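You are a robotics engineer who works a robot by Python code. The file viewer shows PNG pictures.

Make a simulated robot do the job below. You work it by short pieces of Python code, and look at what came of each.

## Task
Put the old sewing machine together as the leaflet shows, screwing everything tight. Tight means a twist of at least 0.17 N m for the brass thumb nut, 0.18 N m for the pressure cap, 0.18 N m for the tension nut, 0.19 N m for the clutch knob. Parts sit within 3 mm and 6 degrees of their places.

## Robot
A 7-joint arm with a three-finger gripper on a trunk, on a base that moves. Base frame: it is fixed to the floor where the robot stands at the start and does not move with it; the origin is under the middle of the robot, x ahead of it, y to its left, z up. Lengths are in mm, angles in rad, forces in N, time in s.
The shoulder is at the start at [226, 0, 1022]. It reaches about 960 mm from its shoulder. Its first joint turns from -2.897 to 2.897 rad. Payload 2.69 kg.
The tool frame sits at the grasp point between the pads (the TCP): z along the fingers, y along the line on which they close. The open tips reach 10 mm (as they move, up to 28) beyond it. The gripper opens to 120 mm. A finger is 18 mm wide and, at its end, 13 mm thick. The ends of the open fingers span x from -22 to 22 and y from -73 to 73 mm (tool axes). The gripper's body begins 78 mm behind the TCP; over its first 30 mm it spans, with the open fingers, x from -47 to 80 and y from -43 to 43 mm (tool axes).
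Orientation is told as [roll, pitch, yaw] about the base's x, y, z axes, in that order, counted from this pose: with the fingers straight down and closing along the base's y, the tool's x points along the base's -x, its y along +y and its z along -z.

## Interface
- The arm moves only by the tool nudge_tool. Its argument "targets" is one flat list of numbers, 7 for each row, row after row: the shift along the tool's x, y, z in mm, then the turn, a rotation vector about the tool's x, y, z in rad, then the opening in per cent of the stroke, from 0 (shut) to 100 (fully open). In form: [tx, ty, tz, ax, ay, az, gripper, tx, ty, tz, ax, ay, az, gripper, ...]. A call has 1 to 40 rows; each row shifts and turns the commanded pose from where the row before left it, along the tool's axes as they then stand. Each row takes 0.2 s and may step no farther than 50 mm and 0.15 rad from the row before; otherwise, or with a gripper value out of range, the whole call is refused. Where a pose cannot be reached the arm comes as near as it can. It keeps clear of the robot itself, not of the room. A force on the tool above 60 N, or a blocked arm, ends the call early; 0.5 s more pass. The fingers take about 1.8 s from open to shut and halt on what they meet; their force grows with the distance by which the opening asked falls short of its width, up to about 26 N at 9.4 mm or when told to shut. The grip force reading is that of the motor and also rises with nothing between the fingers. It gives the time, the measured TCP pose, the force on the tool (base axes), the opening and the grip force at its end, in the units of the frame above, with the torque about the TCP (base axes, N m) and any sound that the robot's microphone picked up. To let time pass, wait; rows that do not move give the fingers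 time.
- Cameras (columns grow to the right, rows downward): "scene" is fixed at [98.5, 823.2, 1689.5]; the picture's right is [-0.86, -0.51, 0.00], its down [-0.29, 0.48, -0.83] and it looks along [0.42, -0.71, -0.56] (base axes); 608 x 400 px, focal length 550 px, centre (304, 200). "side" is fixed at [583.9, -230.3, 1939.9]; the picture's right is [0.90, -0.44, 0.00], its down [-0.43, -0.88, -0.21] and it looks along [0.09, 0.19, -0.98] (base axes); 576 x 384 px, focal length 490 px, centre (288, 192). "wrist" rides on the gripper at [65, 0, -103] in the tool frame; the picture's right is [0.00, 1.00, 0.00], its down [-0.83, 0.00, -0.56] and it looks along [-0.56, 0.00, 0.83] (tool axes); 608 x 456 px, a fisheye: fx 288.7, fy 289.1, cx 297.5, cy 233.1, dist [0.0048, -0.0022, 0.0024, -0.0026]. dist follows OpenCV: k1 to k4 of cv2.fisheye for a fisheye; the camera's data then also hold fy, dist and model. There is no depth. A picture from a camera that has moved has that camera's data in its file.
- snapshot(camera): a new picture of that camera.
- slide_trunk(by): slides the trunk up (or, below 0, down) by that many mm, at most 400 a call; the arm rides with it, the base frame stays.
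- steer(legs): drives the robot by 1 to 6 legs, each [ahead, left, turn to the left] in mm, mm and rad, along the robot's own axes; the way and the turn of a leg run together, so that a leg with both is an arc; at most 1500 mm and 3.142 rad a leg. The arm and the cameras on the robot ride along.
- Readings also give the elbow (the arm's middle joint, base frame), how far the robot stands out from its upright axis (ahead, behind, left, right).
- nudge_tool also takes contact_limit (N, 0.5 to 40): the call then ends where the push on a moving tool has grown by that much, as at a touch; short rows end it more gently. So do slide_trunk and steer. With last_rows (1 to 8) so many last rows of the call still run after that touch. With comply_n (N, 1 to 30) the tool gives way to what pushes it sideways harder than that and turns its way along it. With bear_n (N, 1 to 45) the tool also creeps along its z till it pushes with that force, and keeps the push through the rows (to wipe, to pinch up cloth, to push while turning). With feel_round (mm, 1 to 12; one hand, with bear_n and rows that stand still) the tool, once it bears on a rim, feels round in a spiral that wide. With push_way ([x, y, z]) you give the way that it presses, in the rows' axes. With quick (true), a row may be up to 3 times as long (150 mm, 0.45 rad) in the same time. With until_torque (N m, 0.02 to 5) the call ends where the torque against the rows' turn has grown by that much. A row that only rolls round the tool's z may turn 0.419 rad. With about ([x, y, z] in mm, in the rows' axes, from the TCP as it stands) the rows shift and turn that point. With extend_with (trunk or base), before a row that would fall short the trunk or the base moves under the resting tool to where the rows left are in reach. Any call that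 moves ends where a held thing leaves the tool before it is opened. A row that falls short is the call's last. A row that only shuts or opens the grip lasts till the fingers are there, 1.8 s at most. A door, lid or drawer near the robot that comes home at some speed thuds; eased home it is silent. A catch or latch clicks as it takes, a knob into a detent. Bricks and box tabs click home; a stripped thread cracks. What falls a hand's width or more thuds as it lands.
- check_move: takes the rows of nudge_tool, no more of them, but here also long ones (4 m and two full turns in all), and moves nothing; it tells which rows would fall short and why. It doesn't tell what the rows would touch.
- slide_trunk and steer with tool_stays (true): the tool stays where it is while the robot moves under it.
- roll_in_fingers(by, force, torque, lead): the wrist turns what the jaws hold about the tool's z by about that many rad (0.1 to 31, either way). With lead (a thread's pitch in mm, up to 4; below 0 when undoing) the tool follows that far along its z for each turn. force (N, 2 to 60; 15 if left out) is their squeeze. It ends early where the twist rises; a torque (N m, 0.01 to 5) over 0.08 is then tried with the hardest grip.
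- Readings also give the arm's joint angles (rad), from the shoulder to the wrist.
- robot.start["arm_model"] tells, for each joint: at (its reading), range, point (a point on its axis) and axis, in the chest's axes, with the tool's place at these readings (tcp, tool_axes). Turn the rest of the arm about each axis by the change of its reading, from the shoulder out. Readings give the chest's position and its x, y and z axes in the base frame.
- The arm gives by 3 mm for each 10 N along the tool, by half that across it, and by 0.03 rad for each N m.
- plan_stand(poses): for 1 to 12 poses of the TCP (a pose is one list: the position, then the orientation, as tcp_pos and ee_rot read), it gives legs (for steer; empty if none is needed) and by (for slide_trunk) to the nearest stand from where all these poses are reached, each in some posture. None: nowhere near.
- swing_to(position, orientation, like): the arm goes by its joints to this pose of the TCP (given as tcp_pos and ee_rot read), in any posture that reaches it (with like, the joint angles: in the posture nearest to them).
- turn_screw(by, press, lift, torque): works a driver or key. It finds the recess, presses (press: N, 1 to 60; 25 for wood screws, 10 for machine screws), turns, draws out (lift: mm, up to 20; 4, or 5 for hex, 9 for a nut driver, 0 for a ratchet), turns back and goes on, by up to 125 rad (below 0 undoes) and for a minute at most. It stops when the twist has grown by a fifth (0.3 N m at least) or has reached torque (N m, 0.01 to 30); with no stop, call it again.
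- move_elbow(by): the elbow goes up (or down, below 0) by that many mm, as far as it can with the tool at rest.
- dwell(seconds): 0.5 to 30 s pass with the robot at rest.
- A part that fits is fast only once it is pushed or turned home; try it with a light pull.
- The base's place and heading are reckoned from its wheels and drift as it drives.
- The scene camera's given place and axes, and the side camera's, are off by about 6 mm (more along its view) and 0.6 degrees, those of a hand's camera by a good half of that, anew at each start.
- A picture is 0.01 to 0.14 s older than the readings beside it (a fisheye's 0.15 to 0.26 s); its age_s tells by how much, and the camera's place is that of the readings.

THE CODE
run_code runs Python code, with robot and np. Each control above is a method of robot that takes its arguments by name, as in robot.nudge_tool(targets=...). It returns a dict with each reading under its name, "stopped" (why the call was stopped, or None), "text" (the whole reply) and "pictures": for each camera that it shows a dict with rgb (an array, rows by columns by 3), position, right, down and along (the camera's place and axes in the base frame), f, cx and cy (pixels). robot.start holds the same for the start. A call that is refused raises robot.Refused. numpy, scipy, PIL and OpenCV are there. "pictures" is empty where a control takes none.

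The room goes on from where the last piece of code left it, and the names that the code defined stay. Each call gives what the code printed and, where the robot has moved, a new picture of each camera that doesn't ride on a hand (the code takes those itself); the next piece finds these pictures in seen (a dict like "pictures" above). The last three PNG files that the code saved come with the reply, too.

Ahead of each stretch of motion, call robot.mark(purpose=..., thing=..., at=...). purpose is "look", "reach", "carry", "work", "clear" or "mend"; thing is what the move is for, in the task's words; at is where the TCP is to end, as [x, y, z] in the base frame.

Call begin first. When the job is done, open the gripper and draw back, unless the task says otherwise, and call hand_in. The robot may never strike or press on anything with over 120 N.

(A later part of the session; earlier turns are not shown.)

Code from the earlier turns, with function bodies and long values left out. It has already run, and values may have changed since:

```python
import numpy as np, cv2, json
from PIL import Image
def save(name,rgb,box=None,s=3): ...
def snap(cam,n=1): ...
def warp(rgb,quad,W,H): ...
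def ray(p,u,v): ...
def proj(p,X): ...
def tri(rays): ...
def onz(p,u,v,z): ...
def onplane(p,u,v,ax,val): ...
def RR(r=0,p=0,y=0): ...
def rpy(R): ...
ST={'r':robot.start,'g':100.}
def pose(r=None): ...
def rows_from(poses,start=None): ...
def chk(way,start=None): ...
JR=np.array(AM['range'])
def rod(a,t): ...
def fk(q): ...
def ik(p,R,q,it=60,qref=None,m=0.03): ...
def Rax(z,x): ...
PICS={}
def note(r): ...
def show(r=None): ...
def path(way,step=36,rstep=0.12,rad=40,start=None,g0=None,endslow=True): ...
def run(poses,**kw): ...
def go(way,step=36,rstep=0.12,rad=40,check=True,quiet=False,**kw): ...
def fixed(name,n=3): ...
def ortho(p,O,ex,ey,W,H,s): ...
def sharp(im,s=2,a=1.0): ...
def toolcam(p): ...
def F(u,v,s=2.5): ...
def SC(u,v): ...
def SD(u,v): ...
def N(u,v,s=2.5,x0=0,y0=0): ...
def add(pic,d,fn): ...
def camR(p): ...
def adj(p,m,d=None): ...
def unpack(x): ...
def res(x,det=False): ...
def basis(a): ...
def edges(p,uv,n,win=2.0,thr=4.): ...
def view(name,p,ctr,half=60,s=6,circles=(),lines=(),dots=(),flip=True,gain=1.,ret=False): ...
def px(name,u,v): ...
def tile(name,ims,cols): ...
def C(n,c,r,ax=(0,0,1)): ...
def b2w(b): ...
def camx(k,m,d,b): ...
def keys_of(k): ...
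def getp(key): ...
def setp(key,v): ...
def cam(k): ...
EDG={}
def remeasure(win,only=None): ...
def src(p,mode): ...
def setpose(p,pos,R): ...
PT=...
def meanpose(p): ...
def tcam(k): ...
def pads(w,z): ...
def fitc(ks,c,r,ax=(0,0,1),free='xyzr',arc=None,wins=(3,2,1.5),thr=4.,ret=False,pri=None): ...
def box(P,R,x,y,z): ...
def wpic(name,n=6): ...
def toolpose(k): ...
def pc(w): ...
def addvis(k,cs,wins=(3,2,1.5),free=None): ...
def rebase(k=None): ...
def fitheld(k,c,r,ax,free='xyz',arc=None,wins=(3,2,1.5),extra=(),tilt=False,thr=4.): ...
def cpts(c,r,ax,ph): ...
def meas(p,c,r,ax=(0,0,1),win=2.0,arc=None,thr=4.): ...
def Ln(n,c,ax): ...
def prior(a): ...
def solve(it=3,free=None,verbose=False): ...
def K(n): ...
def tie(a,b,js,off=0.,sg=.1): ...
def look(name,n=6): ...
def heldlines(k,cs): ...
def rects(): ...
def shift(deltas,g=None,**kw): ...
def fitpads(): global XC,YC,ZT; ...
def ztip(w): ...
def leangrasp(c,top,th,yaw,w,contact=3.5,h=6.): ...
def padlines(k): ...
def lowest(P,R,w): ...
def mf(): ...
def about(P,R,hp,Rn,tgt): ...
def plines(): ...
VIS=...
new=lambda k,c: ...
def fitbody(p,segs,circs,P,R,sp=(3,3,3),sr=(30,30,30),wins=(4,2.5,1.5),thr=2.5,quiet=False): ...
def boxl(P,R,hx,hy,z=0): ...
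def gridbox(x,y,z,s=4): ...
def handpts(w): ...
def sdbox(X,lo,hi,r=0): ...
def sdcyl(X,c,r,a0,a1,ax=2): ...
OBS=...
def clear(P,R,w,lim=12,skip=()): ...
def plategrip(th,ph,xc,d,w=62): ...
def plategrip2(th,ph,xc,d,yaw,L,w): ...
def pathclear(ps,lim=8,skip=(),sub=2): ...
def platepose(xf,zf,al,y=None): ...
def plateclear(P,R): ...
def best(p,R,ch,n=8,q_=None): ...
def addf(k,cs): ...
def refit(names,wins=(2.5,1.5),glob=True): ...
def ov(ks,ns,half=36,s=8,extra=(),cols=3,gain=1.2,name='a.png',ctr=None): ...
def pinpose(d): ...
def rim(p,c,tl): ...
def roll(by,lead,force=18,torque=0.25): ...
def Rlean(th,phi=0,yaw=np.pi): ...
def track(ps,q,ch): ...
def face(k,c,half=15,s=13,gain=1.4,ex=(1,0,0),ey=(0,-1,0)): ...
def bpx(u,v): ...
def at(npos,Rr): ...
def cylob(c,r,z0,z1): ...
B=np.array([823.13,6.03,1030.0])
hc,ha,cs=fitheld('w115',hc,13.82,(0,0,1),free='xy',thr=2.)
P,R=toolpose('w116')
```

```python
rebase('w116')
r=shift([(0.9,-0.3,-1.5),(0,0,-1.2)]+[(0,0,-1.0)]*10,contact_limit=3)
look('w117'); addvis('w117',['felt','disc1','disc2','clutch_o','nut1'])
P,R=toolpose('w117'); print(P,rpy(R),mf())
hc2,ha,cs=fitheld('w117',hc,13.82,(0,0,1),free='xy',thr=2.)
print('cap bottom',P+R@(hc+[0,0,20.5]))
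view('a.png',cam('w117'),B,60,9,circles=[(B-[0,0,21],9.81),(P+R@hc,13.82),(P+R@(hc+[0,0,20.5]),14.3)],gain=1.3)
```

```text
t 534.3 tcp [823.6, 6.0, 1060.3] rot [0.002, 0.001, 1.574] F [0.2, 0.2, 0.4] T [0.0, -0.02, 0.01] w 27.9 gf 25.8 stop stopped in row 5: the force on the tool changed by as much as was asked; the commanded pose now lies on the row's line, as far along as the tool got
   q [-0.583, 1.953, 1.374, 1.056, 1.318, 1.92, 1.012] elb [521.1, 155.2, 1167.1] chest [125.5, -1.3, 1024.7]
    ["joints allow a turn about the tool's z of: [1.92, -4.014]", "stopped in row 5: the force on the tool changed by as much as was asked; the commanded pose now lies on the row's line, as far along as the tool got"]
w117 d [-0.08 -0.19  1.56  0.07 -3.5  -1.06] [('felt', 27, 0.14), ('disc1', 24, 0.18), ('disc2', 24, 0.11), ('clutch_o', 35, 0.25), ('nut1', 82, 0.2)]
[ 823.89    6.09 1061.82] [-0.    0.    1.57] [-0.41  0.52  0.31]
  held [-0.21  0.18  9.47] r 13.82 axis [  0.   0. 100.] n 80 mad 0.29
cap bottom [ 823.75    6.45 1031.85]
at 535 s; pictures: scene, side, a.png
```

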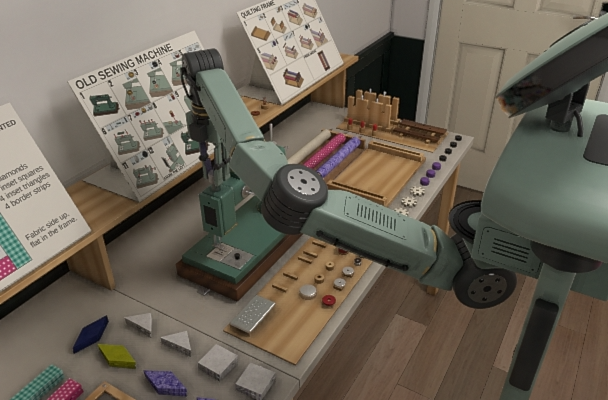

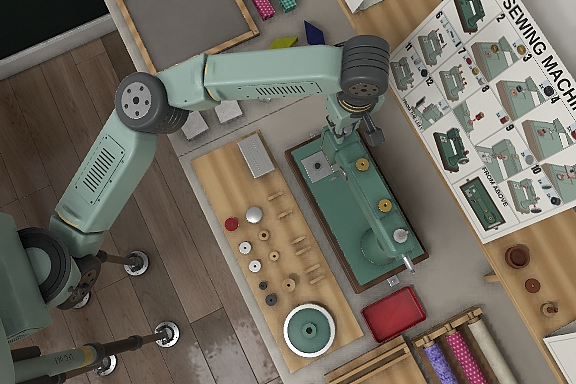

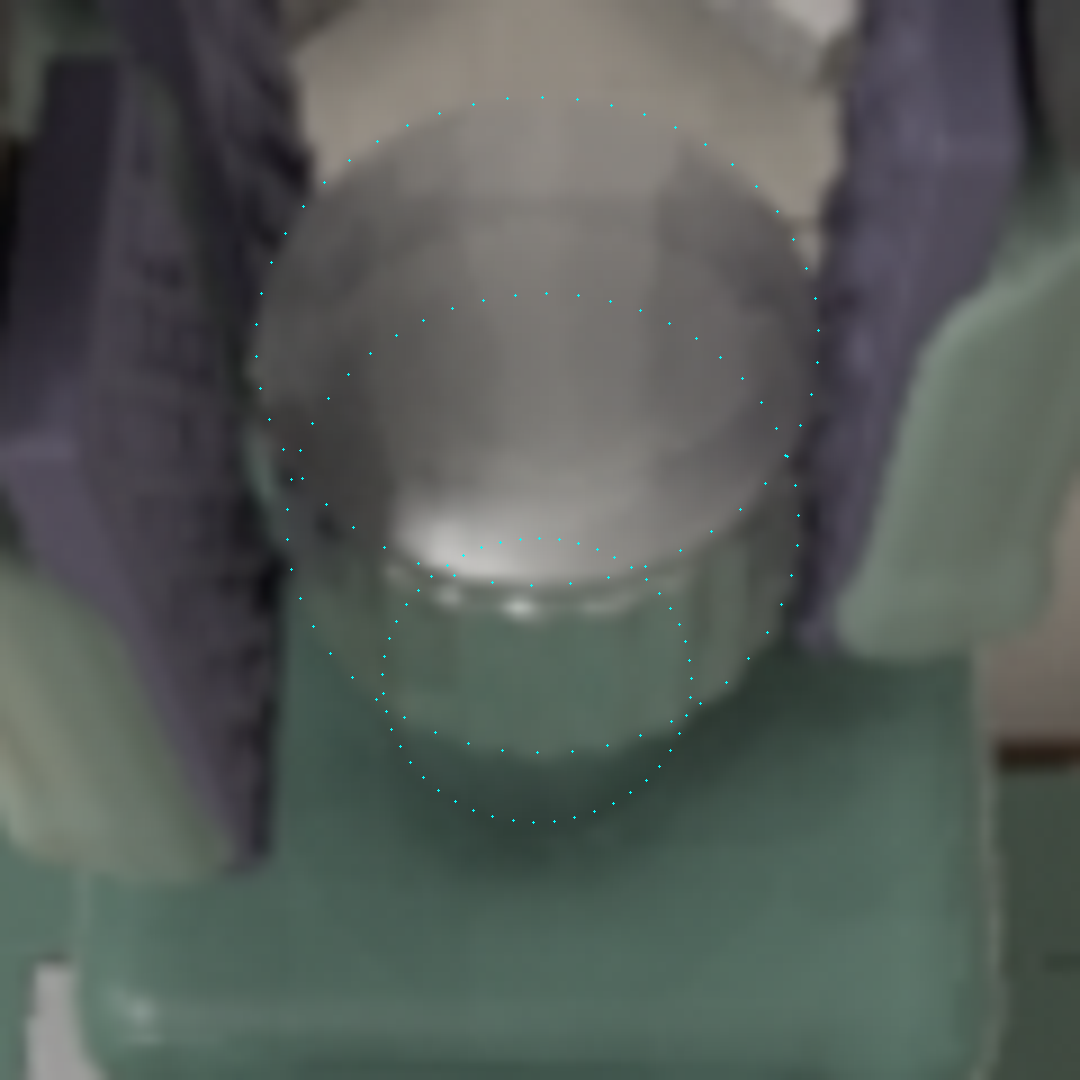

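```python
ST['cmd']=pose()
robot.mark(purpose='work',thing='pressure cap',at=[823.1,5.7,1052])
r=shift([(0,0,0),(-0.35,-0.25,0),(-0.35,-0.2,0),(0,0,0),(0,0,0),(0,0,0)],bear_n=4)
look('w118'); addvis('w118',['felt','disc1','disc2','clutch_o','nut1'])
P,R=toolpose('w118'); print(P,rpy(R),mf())
hc2,ha,cs=fitheld('w118',hc,13.82,(0,0,1),free='xy',thr=2.)
print('cap bottom',P+R@(hc+[0,0,20.5]))
```

```text
t 536.2 tcp [823.6, 4.0, 1054.9] rot [0.002, 0.001, 1.574] F [1.1, -0.2, 3.8] T [0.0, 0.08, 0.06] w 27.9 gf 25.6 stop None
   q [-0.592, 1.944, 1.375, 1.077, 1.318, 1.911, 1.002] elb [521.2, 156.8, 1165.4] chest [125.3, -1.2, 1024.9]
    ['mean force: [0.23, 0.71, 0.23]', "joints allow a turn about the tool's z of: [1.92, -4.014]"]
w118 d [-1.    0.8   1.11  0.14 -3.2  -0.62] [('felt', 27, 0.21), ('disc1', 24, 0.15), ('disc2', 24, 0.09), ('clutch_o', 35, 0.26), ('nut1', 86, 0.21)]
[ 823.02    5.65 1056.  ] [-0.    0.    1.57] [1.23 0.38 4.21]
  held [-0.37  0.21  9.47] r 13.82 axis [  0.   0. 100.] n 80 mad 0.28
cap bottom [ 822.89    6.02 1026.02]
at 537 s; pictures: scene, side
```

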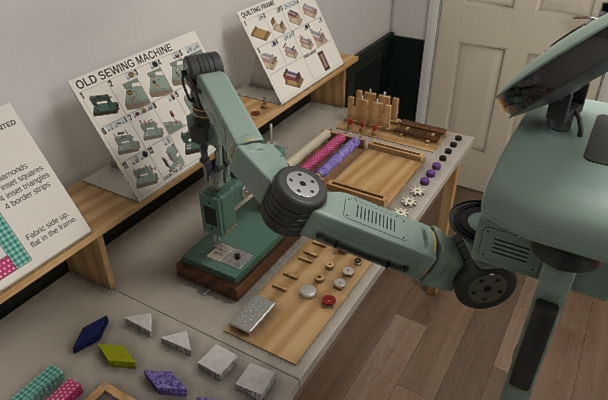

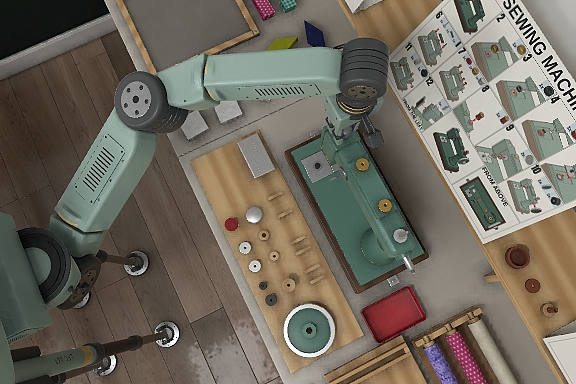

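```python
rows=[0,0,0,0,0,0,0]*2+[0,0,0,0,0,0.15,0]+[0,0,0,0,0,0.25,0]*5+[0,0,0,0,0,0.15,0]+[0,0,0,0,0,0,0]*2
r=note(robot.nudge_tool(targets=rows,bear_n=5,until_torque=0.2)); show(r); ST['cmd']=pose()
look('w119'); print(mf())
save('a.png',PICS['w119']['rgb'][::-1,::-1],s=2.5)
```

```text
t 539.1 tcp [823.1, 4.4, 1054.6] rot [0.002, -0.002, 0.032] F [2.3, 0.2, 4.8] T [0.02, 0.03, 0.07] w 27.9 gf 25.8 stop None
   q [-0.583, 1.897, 1.299, 1.086, 1.395, 1.955, 2.531] elb [529.3, 155.5, 1150.8] chest [125.3, -1.3, 1024.7]
    ['mean force: [1.64, 0.5, 4.22]', "joints allow a turn about the tool's z of: [0.349, -5.585]"]
[1.48 0.   4.45]
at 540 s; pictures: scene, side, a.png
```

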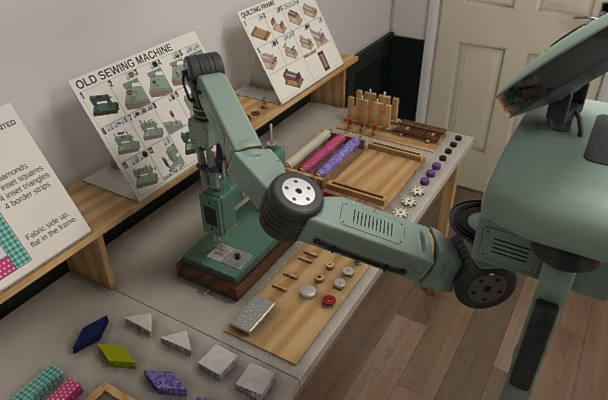

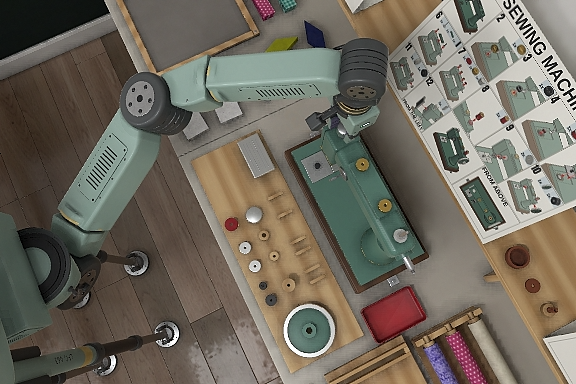

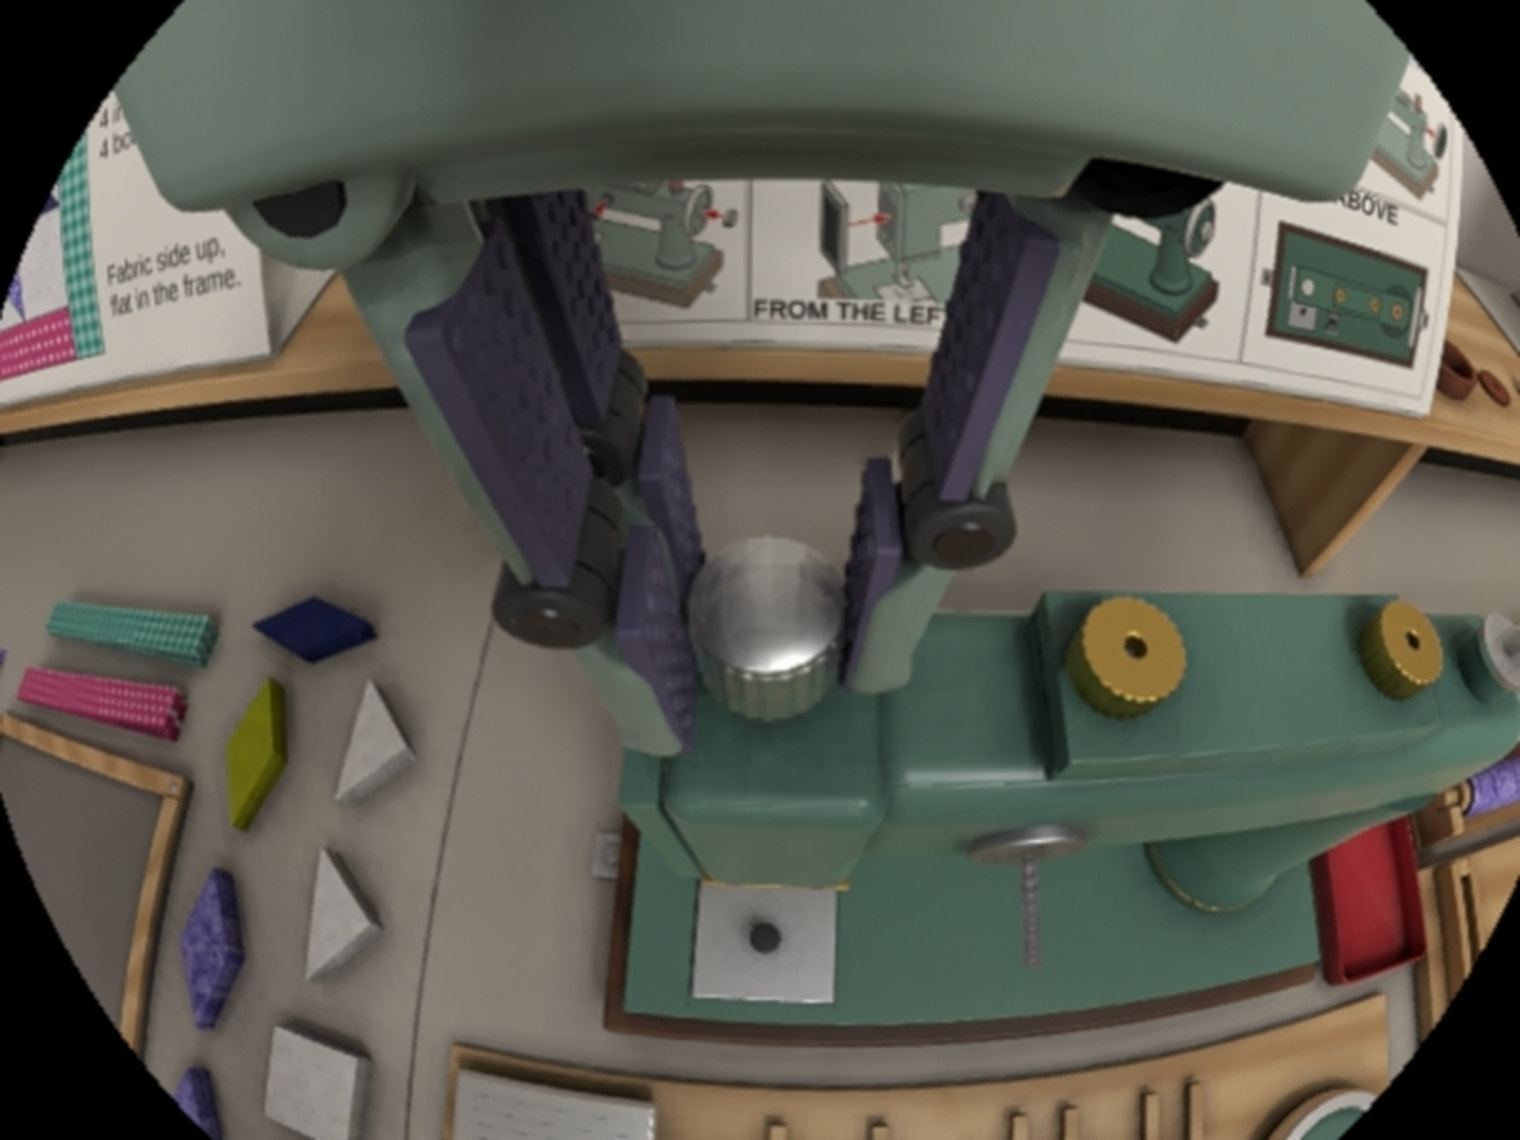

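```python
addvis('w119',['nut1','knob2']); P,R=toolpose('w119'); print(P)
c,rr=fitc('w119',P+R@hc,13.82,free='xyz',thr=2)
r=roll(10,1.25,torque=0.26)
look('w120')
save('a.png',PICS['w120']['rgb'][::-1,::-1],s=2.5)
```

```text
w119 d [-0.46  0.8  -0.7   0.65  0.06 -0.07] [('nut1', 62, 0.14), ('knob2', 18, 0.15)]
[ 822.68    5.71 1053.97]
  circle [ 823.19    5.9  1044.48] r 13.82 n 82 mad 0.19
t 582.0 tcp [823.8, 4.4, 1051.3] rot [-0.004, 0.011, 2.597] F [0.1, 0.6, 0.2] T [0.0, -0.02, 0.01] w 41.9 gf 0.0 stop None
   q [-0.614, 1.995, 1.459, 1.101, 1.232, 1.84, -0.012] elb [512.0, 160.2, 1177.0] chest [125.5, -1.3, 1024.7]
    ['mean force: [-0.14, -0.16, 0.08]', 'fingers rolled: 10.001', 'strokes: 5']
at 583 s; pictures: scene, side, a.png
```

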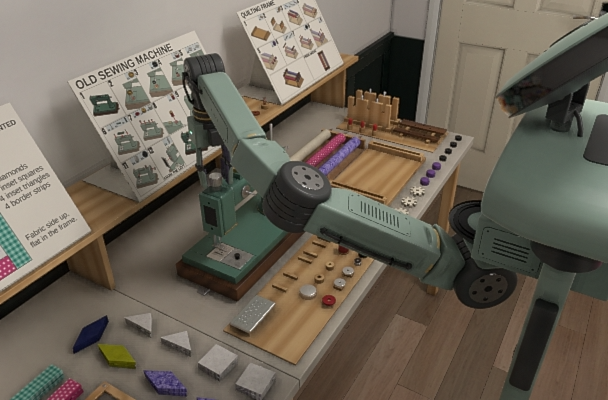

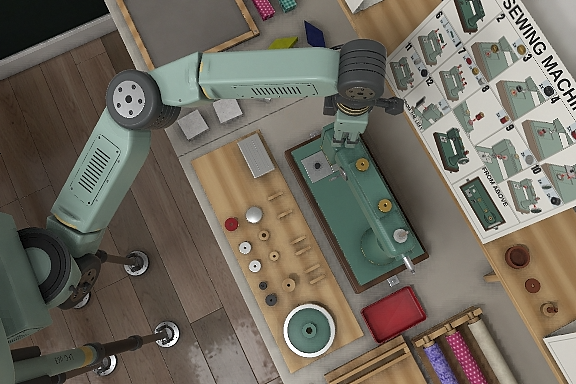

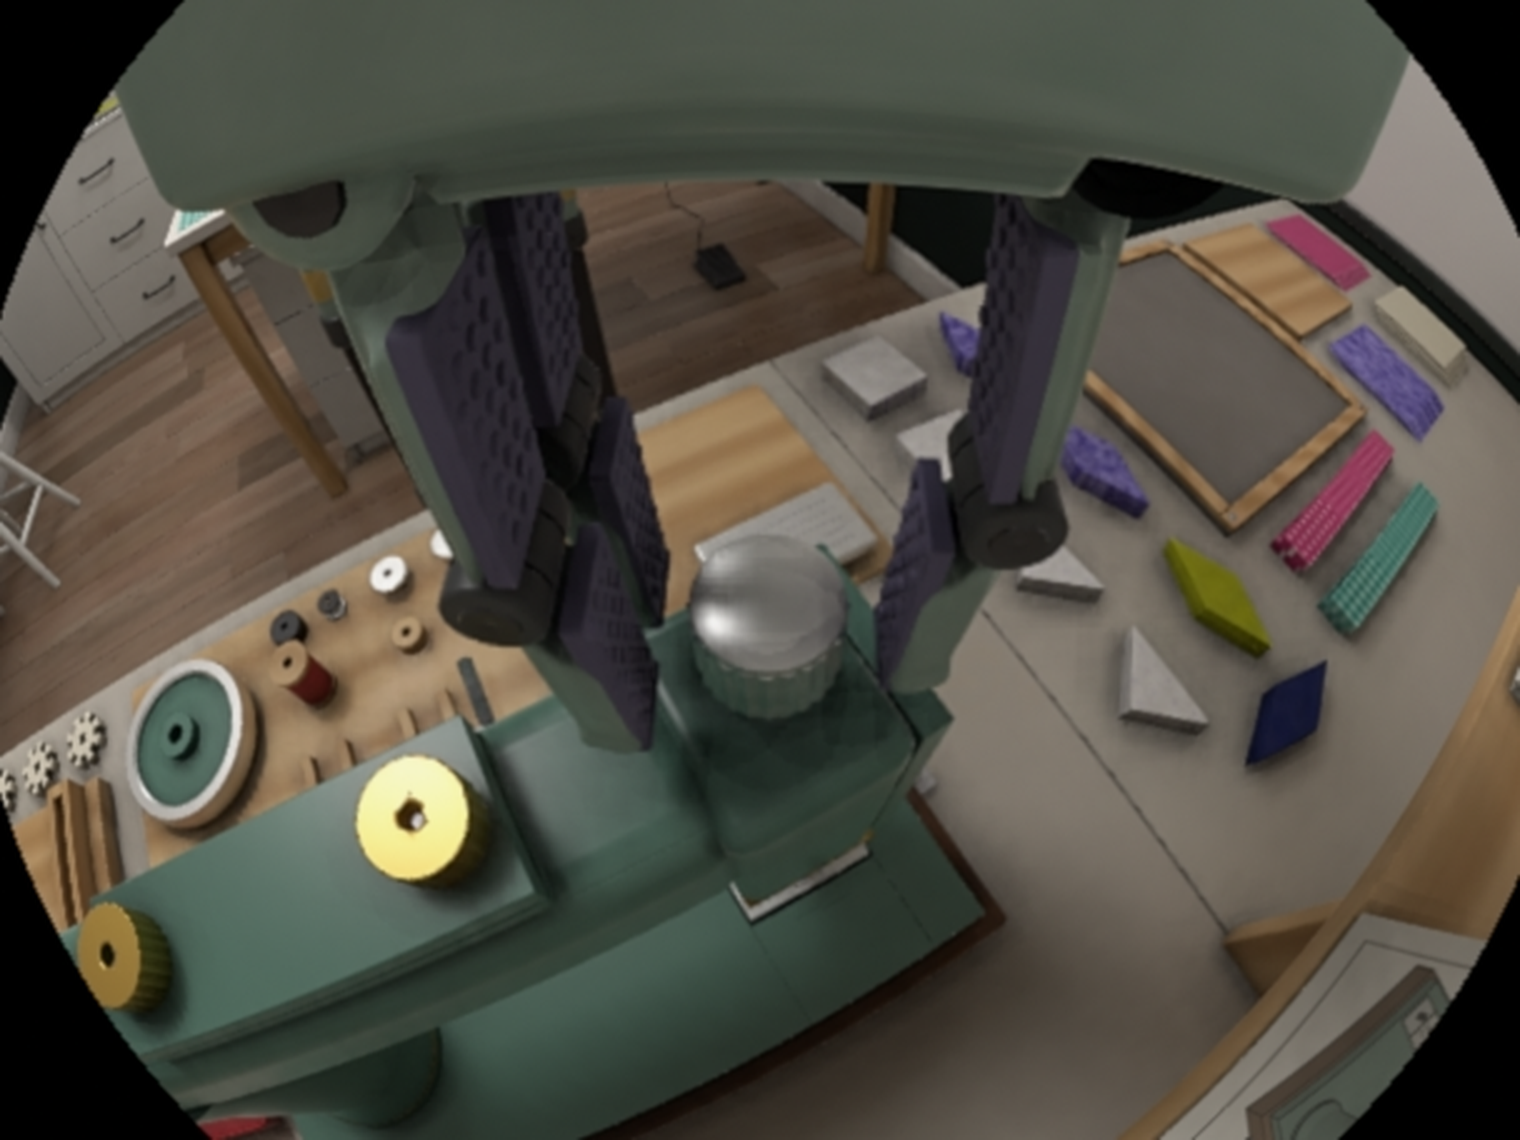

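```python
addvis('w120',['nut1','disc2','hub_o','hub_h','spool_o']); P,R=toolpose('w120'); print(P,rpy(R))
c,rr=fitc('w120',(823.15,6.0,1042.5),13.82,free='xz',thr=2)
c,rr=fitc('w120',(823.15,6.0,1042.5),13.82,free='xyz',thr=2)
h2,ha,cs=fitheld('w120',hc,13.82,(0,0,1),free='xyz',thr=2.)
h3,ha,cs=fitheld('w119',hc,13.82,(0,0,1),free='xyz',thr=2.)
```

```text
w120 d [ 0.14  1.14  1.4   0.14  0.2  -0.62] [('nut1', 71, 0.36), ('disc2', 20, 0.16), ('hub_o', 20, 0.13), ('hub_h', 12, 0.35), ('spool_o', 24, 0.16)]
[ 823.5     6.29 1052.52] [-0.    0.01  2.6 ]
  circle [ 823.83    6.   1045.01] r 13.82 n 84 mad 0.33
  circle [ 823.28    6.6  1043.7 ] r 13.82 n 83 mad 0.27
  held [-0.17 -0.1   8.31] r 13.82 axis [  0.   0. 100.] n 84 mad 0.26
  held [-0.54  0.15  9.58] r 13.82 axis [  0.   0. 100.] n 81 mad 0.19
at 583 s; pictures: none, as the robot has not moved
```

```python
r=roll(24,1.2,torque=0.26)
look('w121')
h2,ha,cs=fitheld('w121',h2,13.82,(0,0,1),free='xyz',thr=2.)
save('a.png',PICS['w121']['rgb'][::-1,::-1],s=2.5)
```

```text
t 644.7 tcp [823.1, 5.2, 1048.4] rot [-0.015, 0.012, 1.878] F [-0.5, 0.5, 0.6] T [0.02, 0.01, 0.01] w 42.7 gf 0.0 stop the twist at the wrist rose to the torque asked for
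   q [-0.62, 1.962, 1.412, 1.117, 1.279, 1.855, 0.691] elb [512.4, 163.2, 1165.5] chest [125.5, -1.3, 1024.7]
    ['mean force: [0.1, -0.07, 0.03]', 'fingers rolled: 14.085', 'strokes: 8', 'stopped: the twist at the wrist rose to the torque asked for']
  held [-0.25  0.27  8.05] r 13.82 axis [  0.   0. 100.] n 79 mad 0.23
at 645 s; pictures: scene, side, a.png
```

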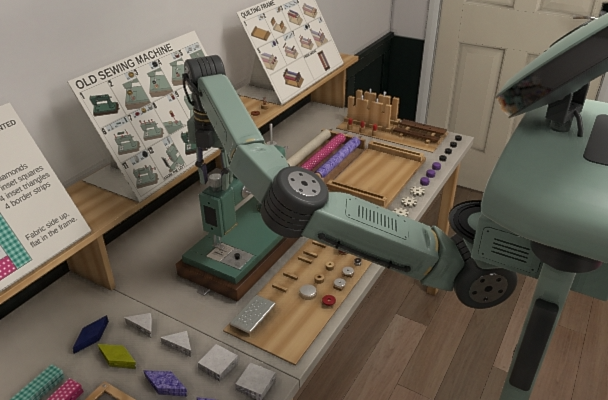

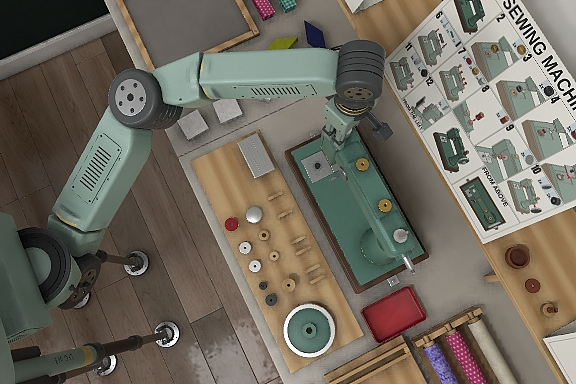

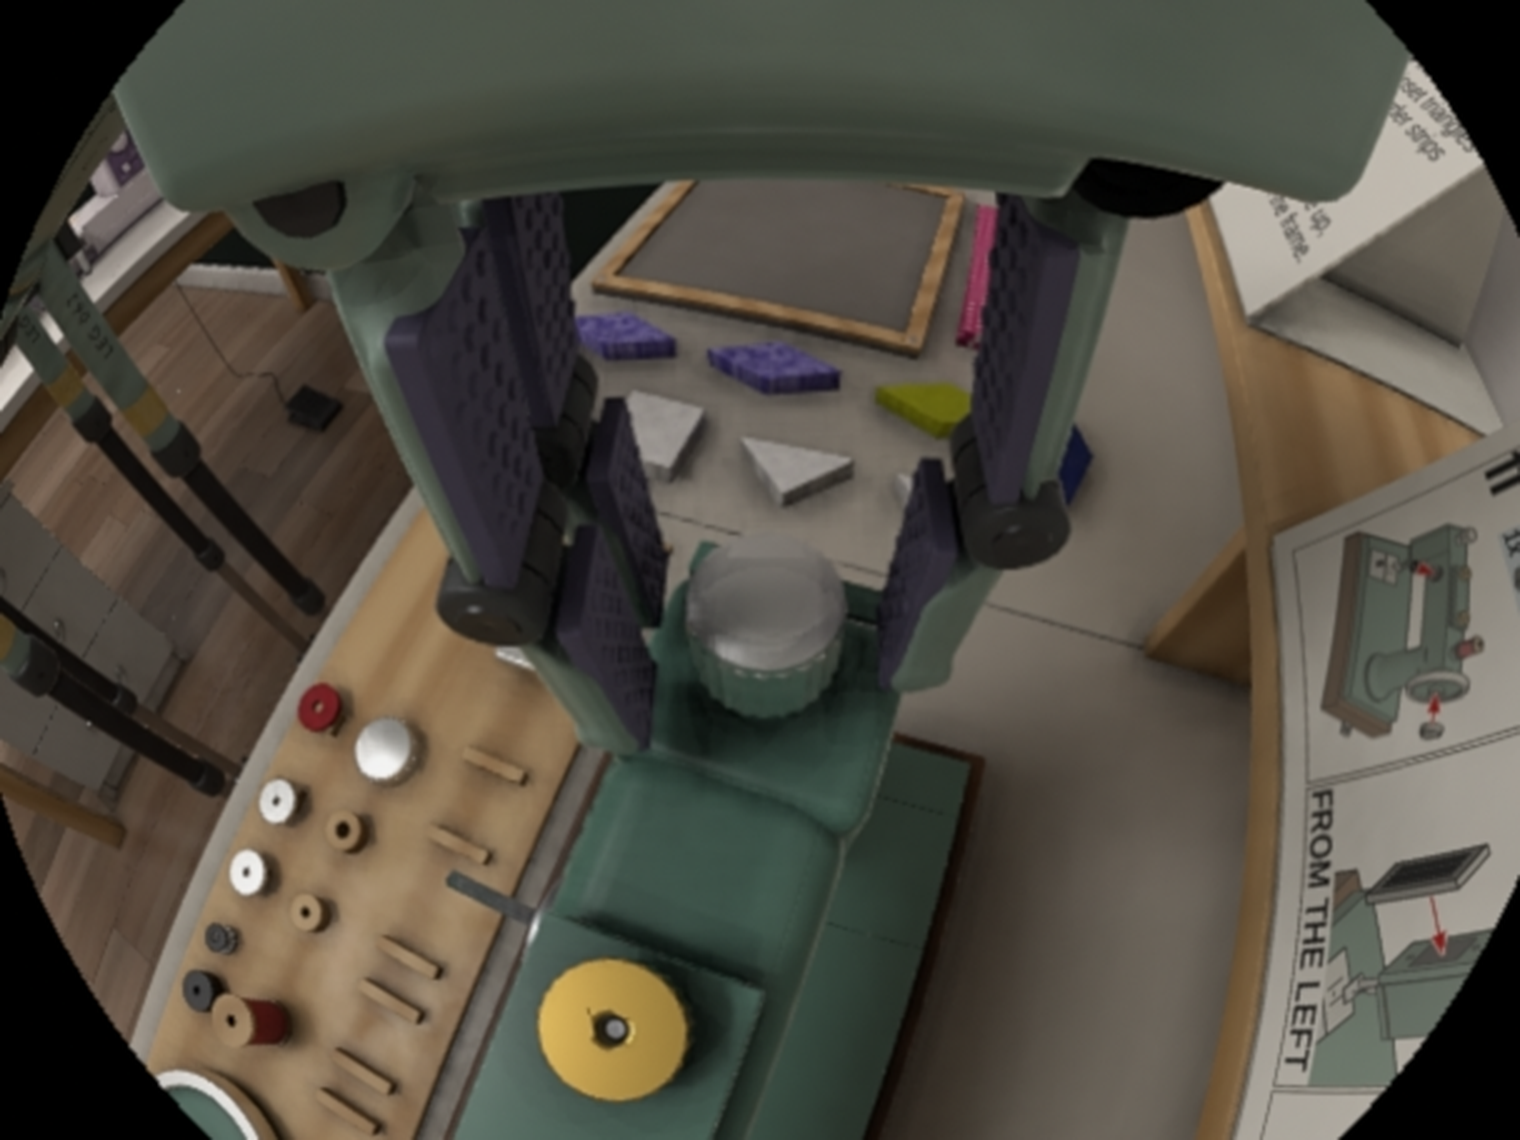

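```python
OBS['cap2']=cylob((823.15,6.0),14.5,1019,1041.5)
fixed('f121')
print(ST['r']['text'])
print(robot.start.get('stands out'))
print(JR)
pS=cam('f121_side')
for uv in [(137,263),(166,333)]: print(onz(pS,*uv,30))
im=ortho(pS,(1100,600,0),(0,-1,0),(-1,0,0),1700,1500,0.7); Image.fromarray(im).save('a.png')
save('b.png',PICS['f121_scene']['rgb'],s=2.5)
```

```text
time_s: 645.2
tcp_pos: [823.1, 5.2, 1048.4]
ee_rot: [-0.015, 0.012, 1.878]
force: [0.4, -1.0, 0.1]
mean force: [0.26, -0.44, -0.01]
torque: [0.0, -0.03, -0.01]
gripper_width: 42.7
grasp_force: 0.1
joint angles: [-0.62, 1.962, 1.412, 1.117, 1.279, 1.855, 0.691]
elbow: [512.4, 163.2, 1165.5]
trunk travel left (down, up): [-601.0, 12.0]
robot x, y, heading: [-1.8, -1.4, -0.002]
stands out: [871.0, 306.0, 306.0, 306.0]
chest position: [125.5, -1.3, 1024.7]
chest axes: [[1.0, 0.0, 0.0], [0.0, 1.0, 0.0], [0.0, 0.0, 1.0]]
[577.0, 306.0, 306.0, 511.0]
[[-2.86  2.86]
 [-1.15  2.16]
 [-2.57  2.57]
 [ 0.03  2.57]
 [-2.86  2.86]
 [-2.01  2.01]
 [-3.    3.  ]]
[118.17 142.92  30.  ]
[ 114.67 -146.48   30.  ]
at 645 s; pictures: a.png, b.png
```

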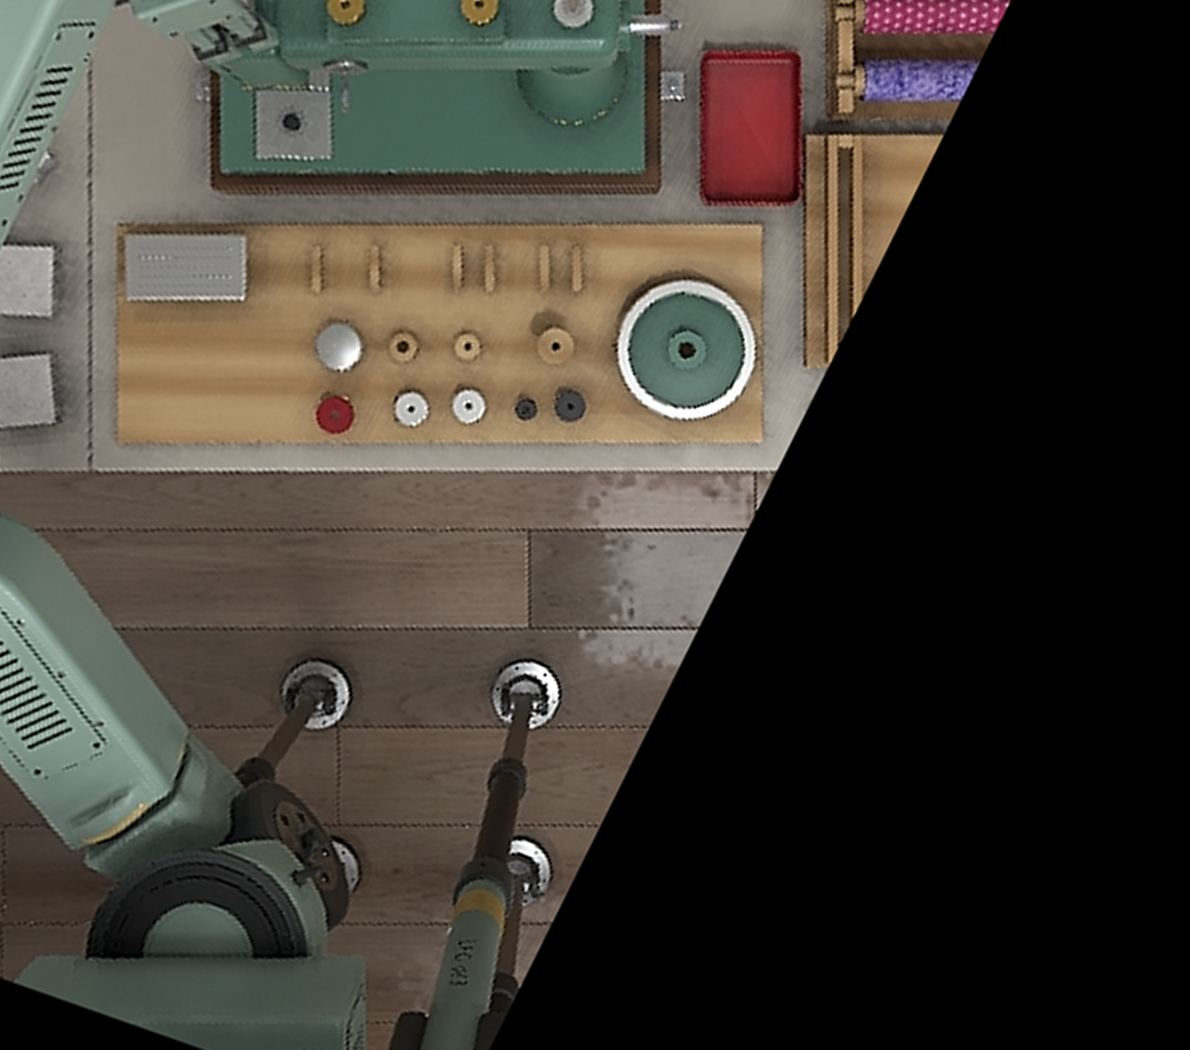

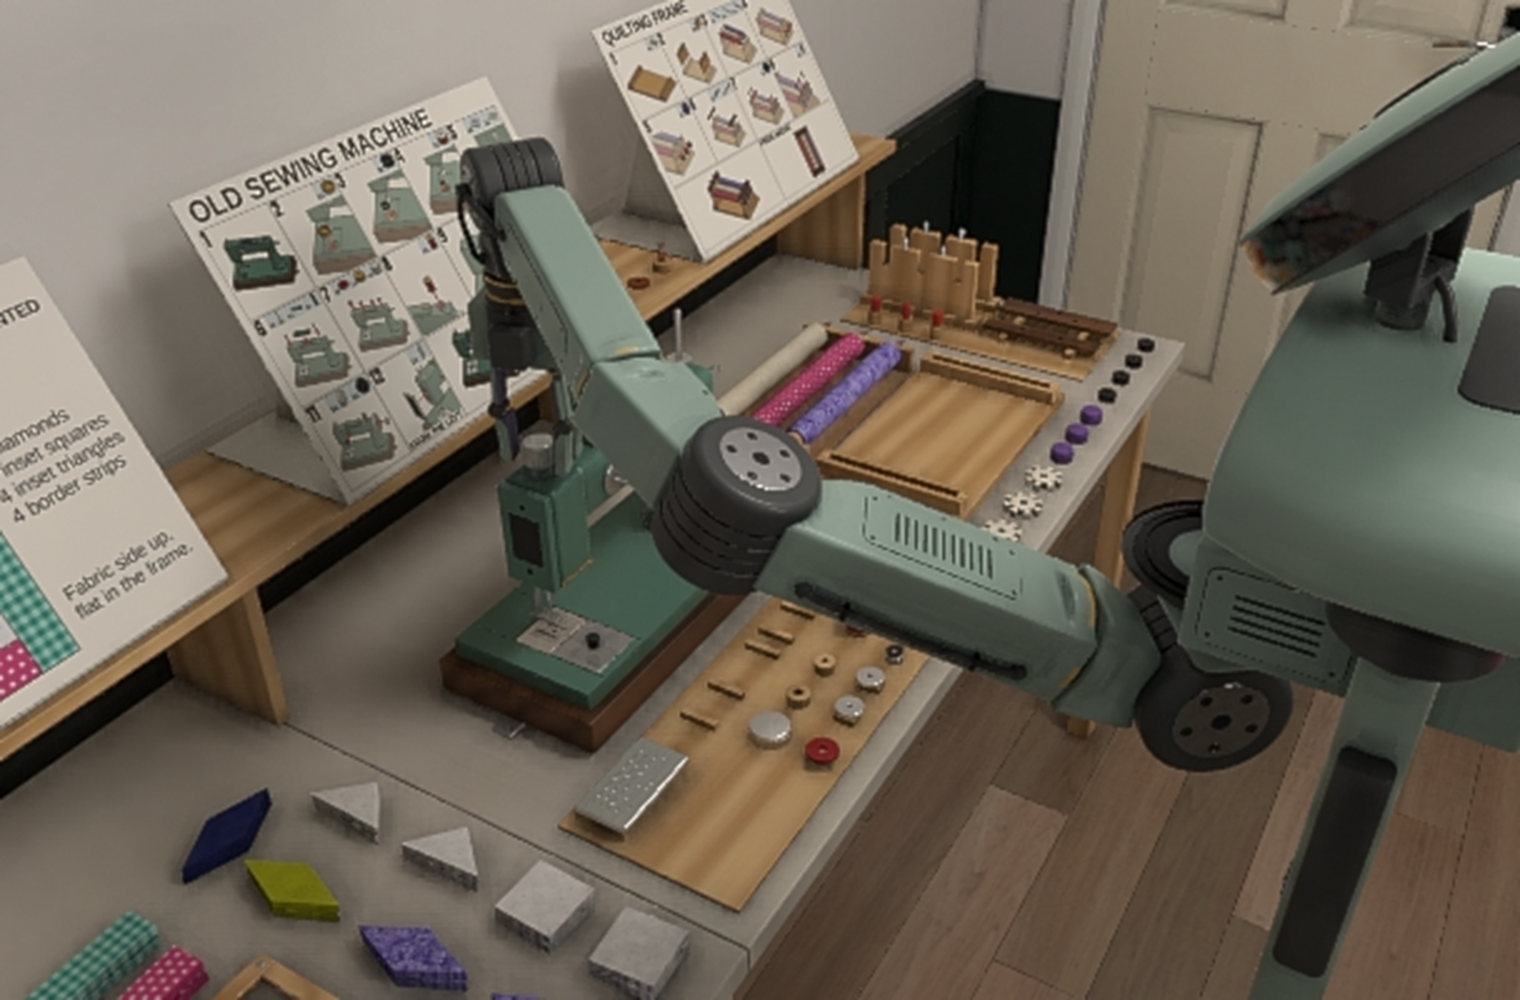

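```python
addvis('w121',['nut1','felt','disc1','disc2','clutch_o','spool_o'])
loc=sorted({v[0] for v in VIS if v[0].startswith('w')},key=lambda s:int(''.join(ch for ch in s if ch.isdigit())))
def vislist(X,lim=0.95):
    out=[]
    for k in loc:
        c=cam(k); d=np.array(X,float)-c['position']; dist=np.linalg.norm(d); uv=proj(c,np.array(X,float))
        if 15<uv[0]<593 and 10<uv[1]<375 and np.hypot(uv[0]-297,uv[1]-233)<300 and d@camR(c)[:,2]>0: out.append((round(dist),k,np.round(-d/dist,2).tolist()))
    return sorted(out)
print(vislist((775,-61.8,972.6))[:40]); print()
print(vislist((823,-285,973))[:30]); print()
print(vislist((823,38,953))[:60])
print(PT)
```

```text
w121 d [-0.15  0.94  2.44  0.06 -2.6   0.71] [('nut1', 87, 0.27), ('felt', 26, 0.22), ('disc1', 23, 0.14), ('disc2', 23, 0.12), ('clutch_o', 34, 0.23), ('spool_o', 28, 0.2)]
[(166, 'w67', [-0.3, 0.62, 0.72]), (166, 'w68', [-0.3, 0.62, 0.72]), (180, 'w89', [-0.08, -0.01, 1.0]), (191, 'w118', [0.27, 0.02, 0.96]), (191, 'w53', [0.27, 0.05, 0.96]), (192, 'w121', [0.36, 0.05, 0.93]), (193, 'w119', [-0.08, 0.32, 0.94]), (197, 'w117', [0.26, 0.02, 0.96]), (198, 'w116', [0.25, 0.02, 0.97]), (201, 'w87', [0.25, -0.37, 0.9]), (201, 'w88', [0.25, -0.37, 0.9]), (204, 'w90', [0.41, -0.31, 0.86]), (205, 'w86', [0.25, -0.36, 0.9]), (209, 'w85', [0.25, -0.35, 0.91]), (210, 'w47', [0.25, -0.57, 0.79]), (210, 'w52', [0.25, 0.05, 0.97]), (212, 'w115', [0.24, 0.02, 0.97]), (212, 'w120', [0.49, 0.18, 0.85]), (217, 'w54', [0.23, 0.04, 0.97]), (223, 'w45', [0.07, -0.53, 0.85]), (223, 'w51', [0.23, 0.05, 0.97]), (224, 'w46', [0.23, -0.53, 0.82]), (228, 'w112', [0.5, -0.42, 0.76]), (233, 'w44', [-0.11, -0.39, 0.92]), (244, 'w79', [0.19, -0.67, 0.72]), (244, 'w82', [0.19, -0.67, 0.72]), (245, 'w78', [0.21, -0.66, 0.72]), (247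, 'w80', [0.18, -0.66, 0.73]), (248, 'w110', [0.21, -0.66, 0.72]), (248, 'w111', [0.31, -0.63, 0.71]), (248, 'w93', [0.42, -0.57, 0.7]), (249, 'w92', [0.42, -0.57, 0.7]), (251, 'w109', [0.2, -0.65, 0.73]), (251, 'w77', [0.2, -0.65, 0.73]), (251, 'w81', [0.18, -0.65, 0.74]), (255, 'w76', [0.2, -0.64, 0.75]), (257, 'w108', [0.19, -0.64, 0.74]), (258, 'w91', [0.41, -0.55, 0.73]), (275, 'w63', [0.18, -0.66, 0.73]), (279, 'w61', [0.18, -0.74, 0.65])]

[(181, 'w62', [0.02, 0.08, 1.0]), (182, 'w61', [0.01, 0.09, 1.0]), (190, 'w60', [0.01, 0.08, 1.0]), (199, 'w59', [0.01, 0.08, 1.0]), (200, 'w92', [0.28, 0.4, 0.87]), (200, 'w93', [0.28, 0.4, 0.87]), (213, 'w91', [0.27, 0.39, 0.88]), (220, 'w58', [0.02, 0.03, 1.0]), (224, 'w112', [0.29, 0.57, 0.77]), (275, 'w94', [-0.5, 0.85, -0.15]), (291, 'w89', [-0.22, 0.76, 0.61])]

[(214, 'w119', [-0.3, -0.17, 0.94]), (217, 'w120', [0.25, -0.29, 0.92]), (220, 'w121', [0.09, -0.41, 0.91]), (223, 'w53', [0.01, -0.4, 0.91]), (225, 'w118', [0.01, -0.43, 0.9]), (230, 'w117', [0.02, -0.42, 0.91]), (232, 'w116', [0.01, -0.41, 0.91]), (232, 'w89', [-0.27, -0.44, 0.86]), (240, 'w52', [0.02, -0.37, 0.93]), (245, 'w115', [0.01, -0.39, 0.92]), (247, 'w54', [0.01, -0.36, 0.93]), (253, 'w51', [0.01, -0.35, 0.94]), (256, 'w90', [0.14, -0.64, 0.76]), (264, 'w87', [0.01, -0.66, 0.75]), (264, 'w88', [0.01, -0.66, 0.75]), (267, 'w86', [0.01, -0.65, 0.76]), (270, 'w85', [0.01, -0.64, 0.77]), (283, 'w112', [0.23, -0.69, 0.68]), (286, 'w47', [0.01, -0.76, 0.64]), (298, 'w46', [0.01, -0.73, 0.68]), (303, 'w45', [-0.11, -0.72, 0.69]), (309, 'w44', [-0.24, -0.61, 0.75]), (315, 'w93', [0.18, -0.77, 0.62]), (316, 'w92', [0.18, -0.77, 0.62]), (323, 'w111', [0.09, -0.79, 0.61]), (323, 'w91', [0.18, -0.74, 0.64]), (327, 'w78', [0.01, -0.8, 0.6]), (327, 'w82', [-0.01, -0.8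, 0.6]), (328, 'w79', [-0.01, -0.8, 0.6]), (330, 'w80', [-0.01, -0.8, 0.6]), (331, 'w110', [0.01, -0.8, 0.6]), (332, 'w77', [0.01, -0.79, 0.61]), (333, 'w109', [0.01, -0.79, 0.61]), (333, 'w81', [-0.01, -0.79, 0.61]), (335, 'w76', [0.01, -0.78, 0.63]), (338, 'w108', [0.0, -0.78, 0.62]), (357, 'w63', [0.0, -0.79, 0.62]), (366, 'w34', [-0.82, -0.49, -0.31]), (366, 'w61', [0.0, -0.84, 0.55]), (368, 'w62', [0.01, -0.84, 0.55]), (370, 'w37', [-0.81, -0.49, -0.31]), (372, 'w35', [-0.81, -0.49, -0.32]), (372, 'w60', [0.01, -0.83, 0.56]), (377, 'w59', [0.01, -0.82, 0.58]), (397, 'w58', [0.01, -0.8, 0.6])]
{'race': array([533.06, 152.34, 778.42]), 'case': array([545.93,  89.83, 779.57]), 'bobbin': array([539.69,  43.55, 777.22]), 'felt': array([537.49, -18.01, 778.73]), 'disc1': array([543.27, -83.39, 778.66]), 'disc2': array([ 545.68, -132.61,  778.64]), 'nutA': array([589.6 , 139.1 , 776.68]), 'nutB': array([606.5 ,  91.74, 776.55]), 'cap': array([595.1 ,  34.15, 785.62]), 'clutch': array([594.37, -21.14, 776.97]), 'pspring': array([596.18, -77.83, 799.67]), 'spool': array([ 596.64, -207.35,  806.1 ]), 'wheel': array([ 593.54, -317.91,  793.14]), 'slideknob': array([ 664.62, -211.59,  789.88]), 'coverh1': array([664.26,  18.81, 782.85]), 'coverh2': array([664.37, -71.21, 782.84]), 'well': array([777.92,  10.38, 816.32]), 'pbush': array([ 823.04,    4.77, 1029.07]), 'stud1': array([ 822.32,  -72.61, 1023.78]), 'stud2': array([ 822.86, -162.56, 1023.4 ]), 'spoolhole': array([ 823.28, -224.68, 1017.12]), 'boardc1': array([702.68, 171.16, 760.57]), 'boardc2': array([ 514.46, -384.99,  764.5 ]), 'bedc': array([741.35,  68.3 , 820.69]), 'bedc2': array([ 740.72, -280.73,  820.71]), 'tstud': array([762.73, -61.93, 971.16]), 'tdisc': array([794.35, -62.86, 970.98]), 'goldl': array([792.04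,  28.71, 903.64]), 'goldr': array([794.86, -21.33, 903.12]), 'bedbl': array([905.37,  68.74, 820.71]), 'tnut': array([ 544.72, -218.72,  776.62]), 'tspr': array([ 542.63, -180.69,  776.76]), 'nhole': array([ 661.06, -136.24,  778.89]), 'recfr': array([751.61, -23.29, 820.72]), 'boardc3': array([ 701.98, -385.46,  765.48]), 'recbl': array([853.6 ,  40.71, 820.7 ]), 'recbr': array([853.55, -23.26, 820.69]), 'cv1': array([689.72,  35.15, 770.81]), 'cv2': array([682.87, -86.23, 780.41]), 'cv3': array([639.7 , -81.41, 785.56]), 'cv4': array([640.87,  34.92, 781.98]), 'leafBL': array([969.4 , 110.82, 980.79]), 'leafBR': array([ 969.43, -311.2 ,  984.17]), 'leafTL': array([1116.61,  110.17, 1244.19]), 'leafTR': array([1116.43, -309.  , 1245.69]), 'recfl': array([751.62,  40.71, 820.76]), 'footl': array([817.23,  15.51, 839.71]), 'footr': array([819.83,   1.6 , 838.76]), 'pintop': array([ 596.4 , -131.22,  834.88]), 'dk1': array([ 811.85,  -83.54, 1009.  ]), 'dk2': array([ 837.58,  -83.55, 1009.  ]), 'dk3': array([ 837.45, -147.71, 1009.  ]), 'dk4': array([ 811.66, -147.22, 1009.  ])}
at 645 s; pictures: none, as the robot has not moved
```

```python
X=(1,0,0); Y=(0,1,0)
ts=np.array([762.6,-61.9,971.5]); td=np.array([793.5,-61.9,971.5])
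ims=[view('x',cam(k),(ts+td)/2,42,7,circles=[(ts,2.5,X),(td,16,X),(td,2.5,X)],ret=True,gain=1.3) for k in ['w67','w89','w119','w52','w115','w44']]
tile('a.png',ims,3)
s0=np.array([823.1,-260,972.]); s1=np.array([823.1,-300,972.])
ims=[view('x',cam(k),(s0+s1)/2,49,6,lines=[[s0,s1]],ret=True,gain=1.3) for k in ['w62','w59','w58','w92','w91','w112']]
tile('b.png',ims,3)
```

```text
at 645 s; pictures: a.png, b.png
```

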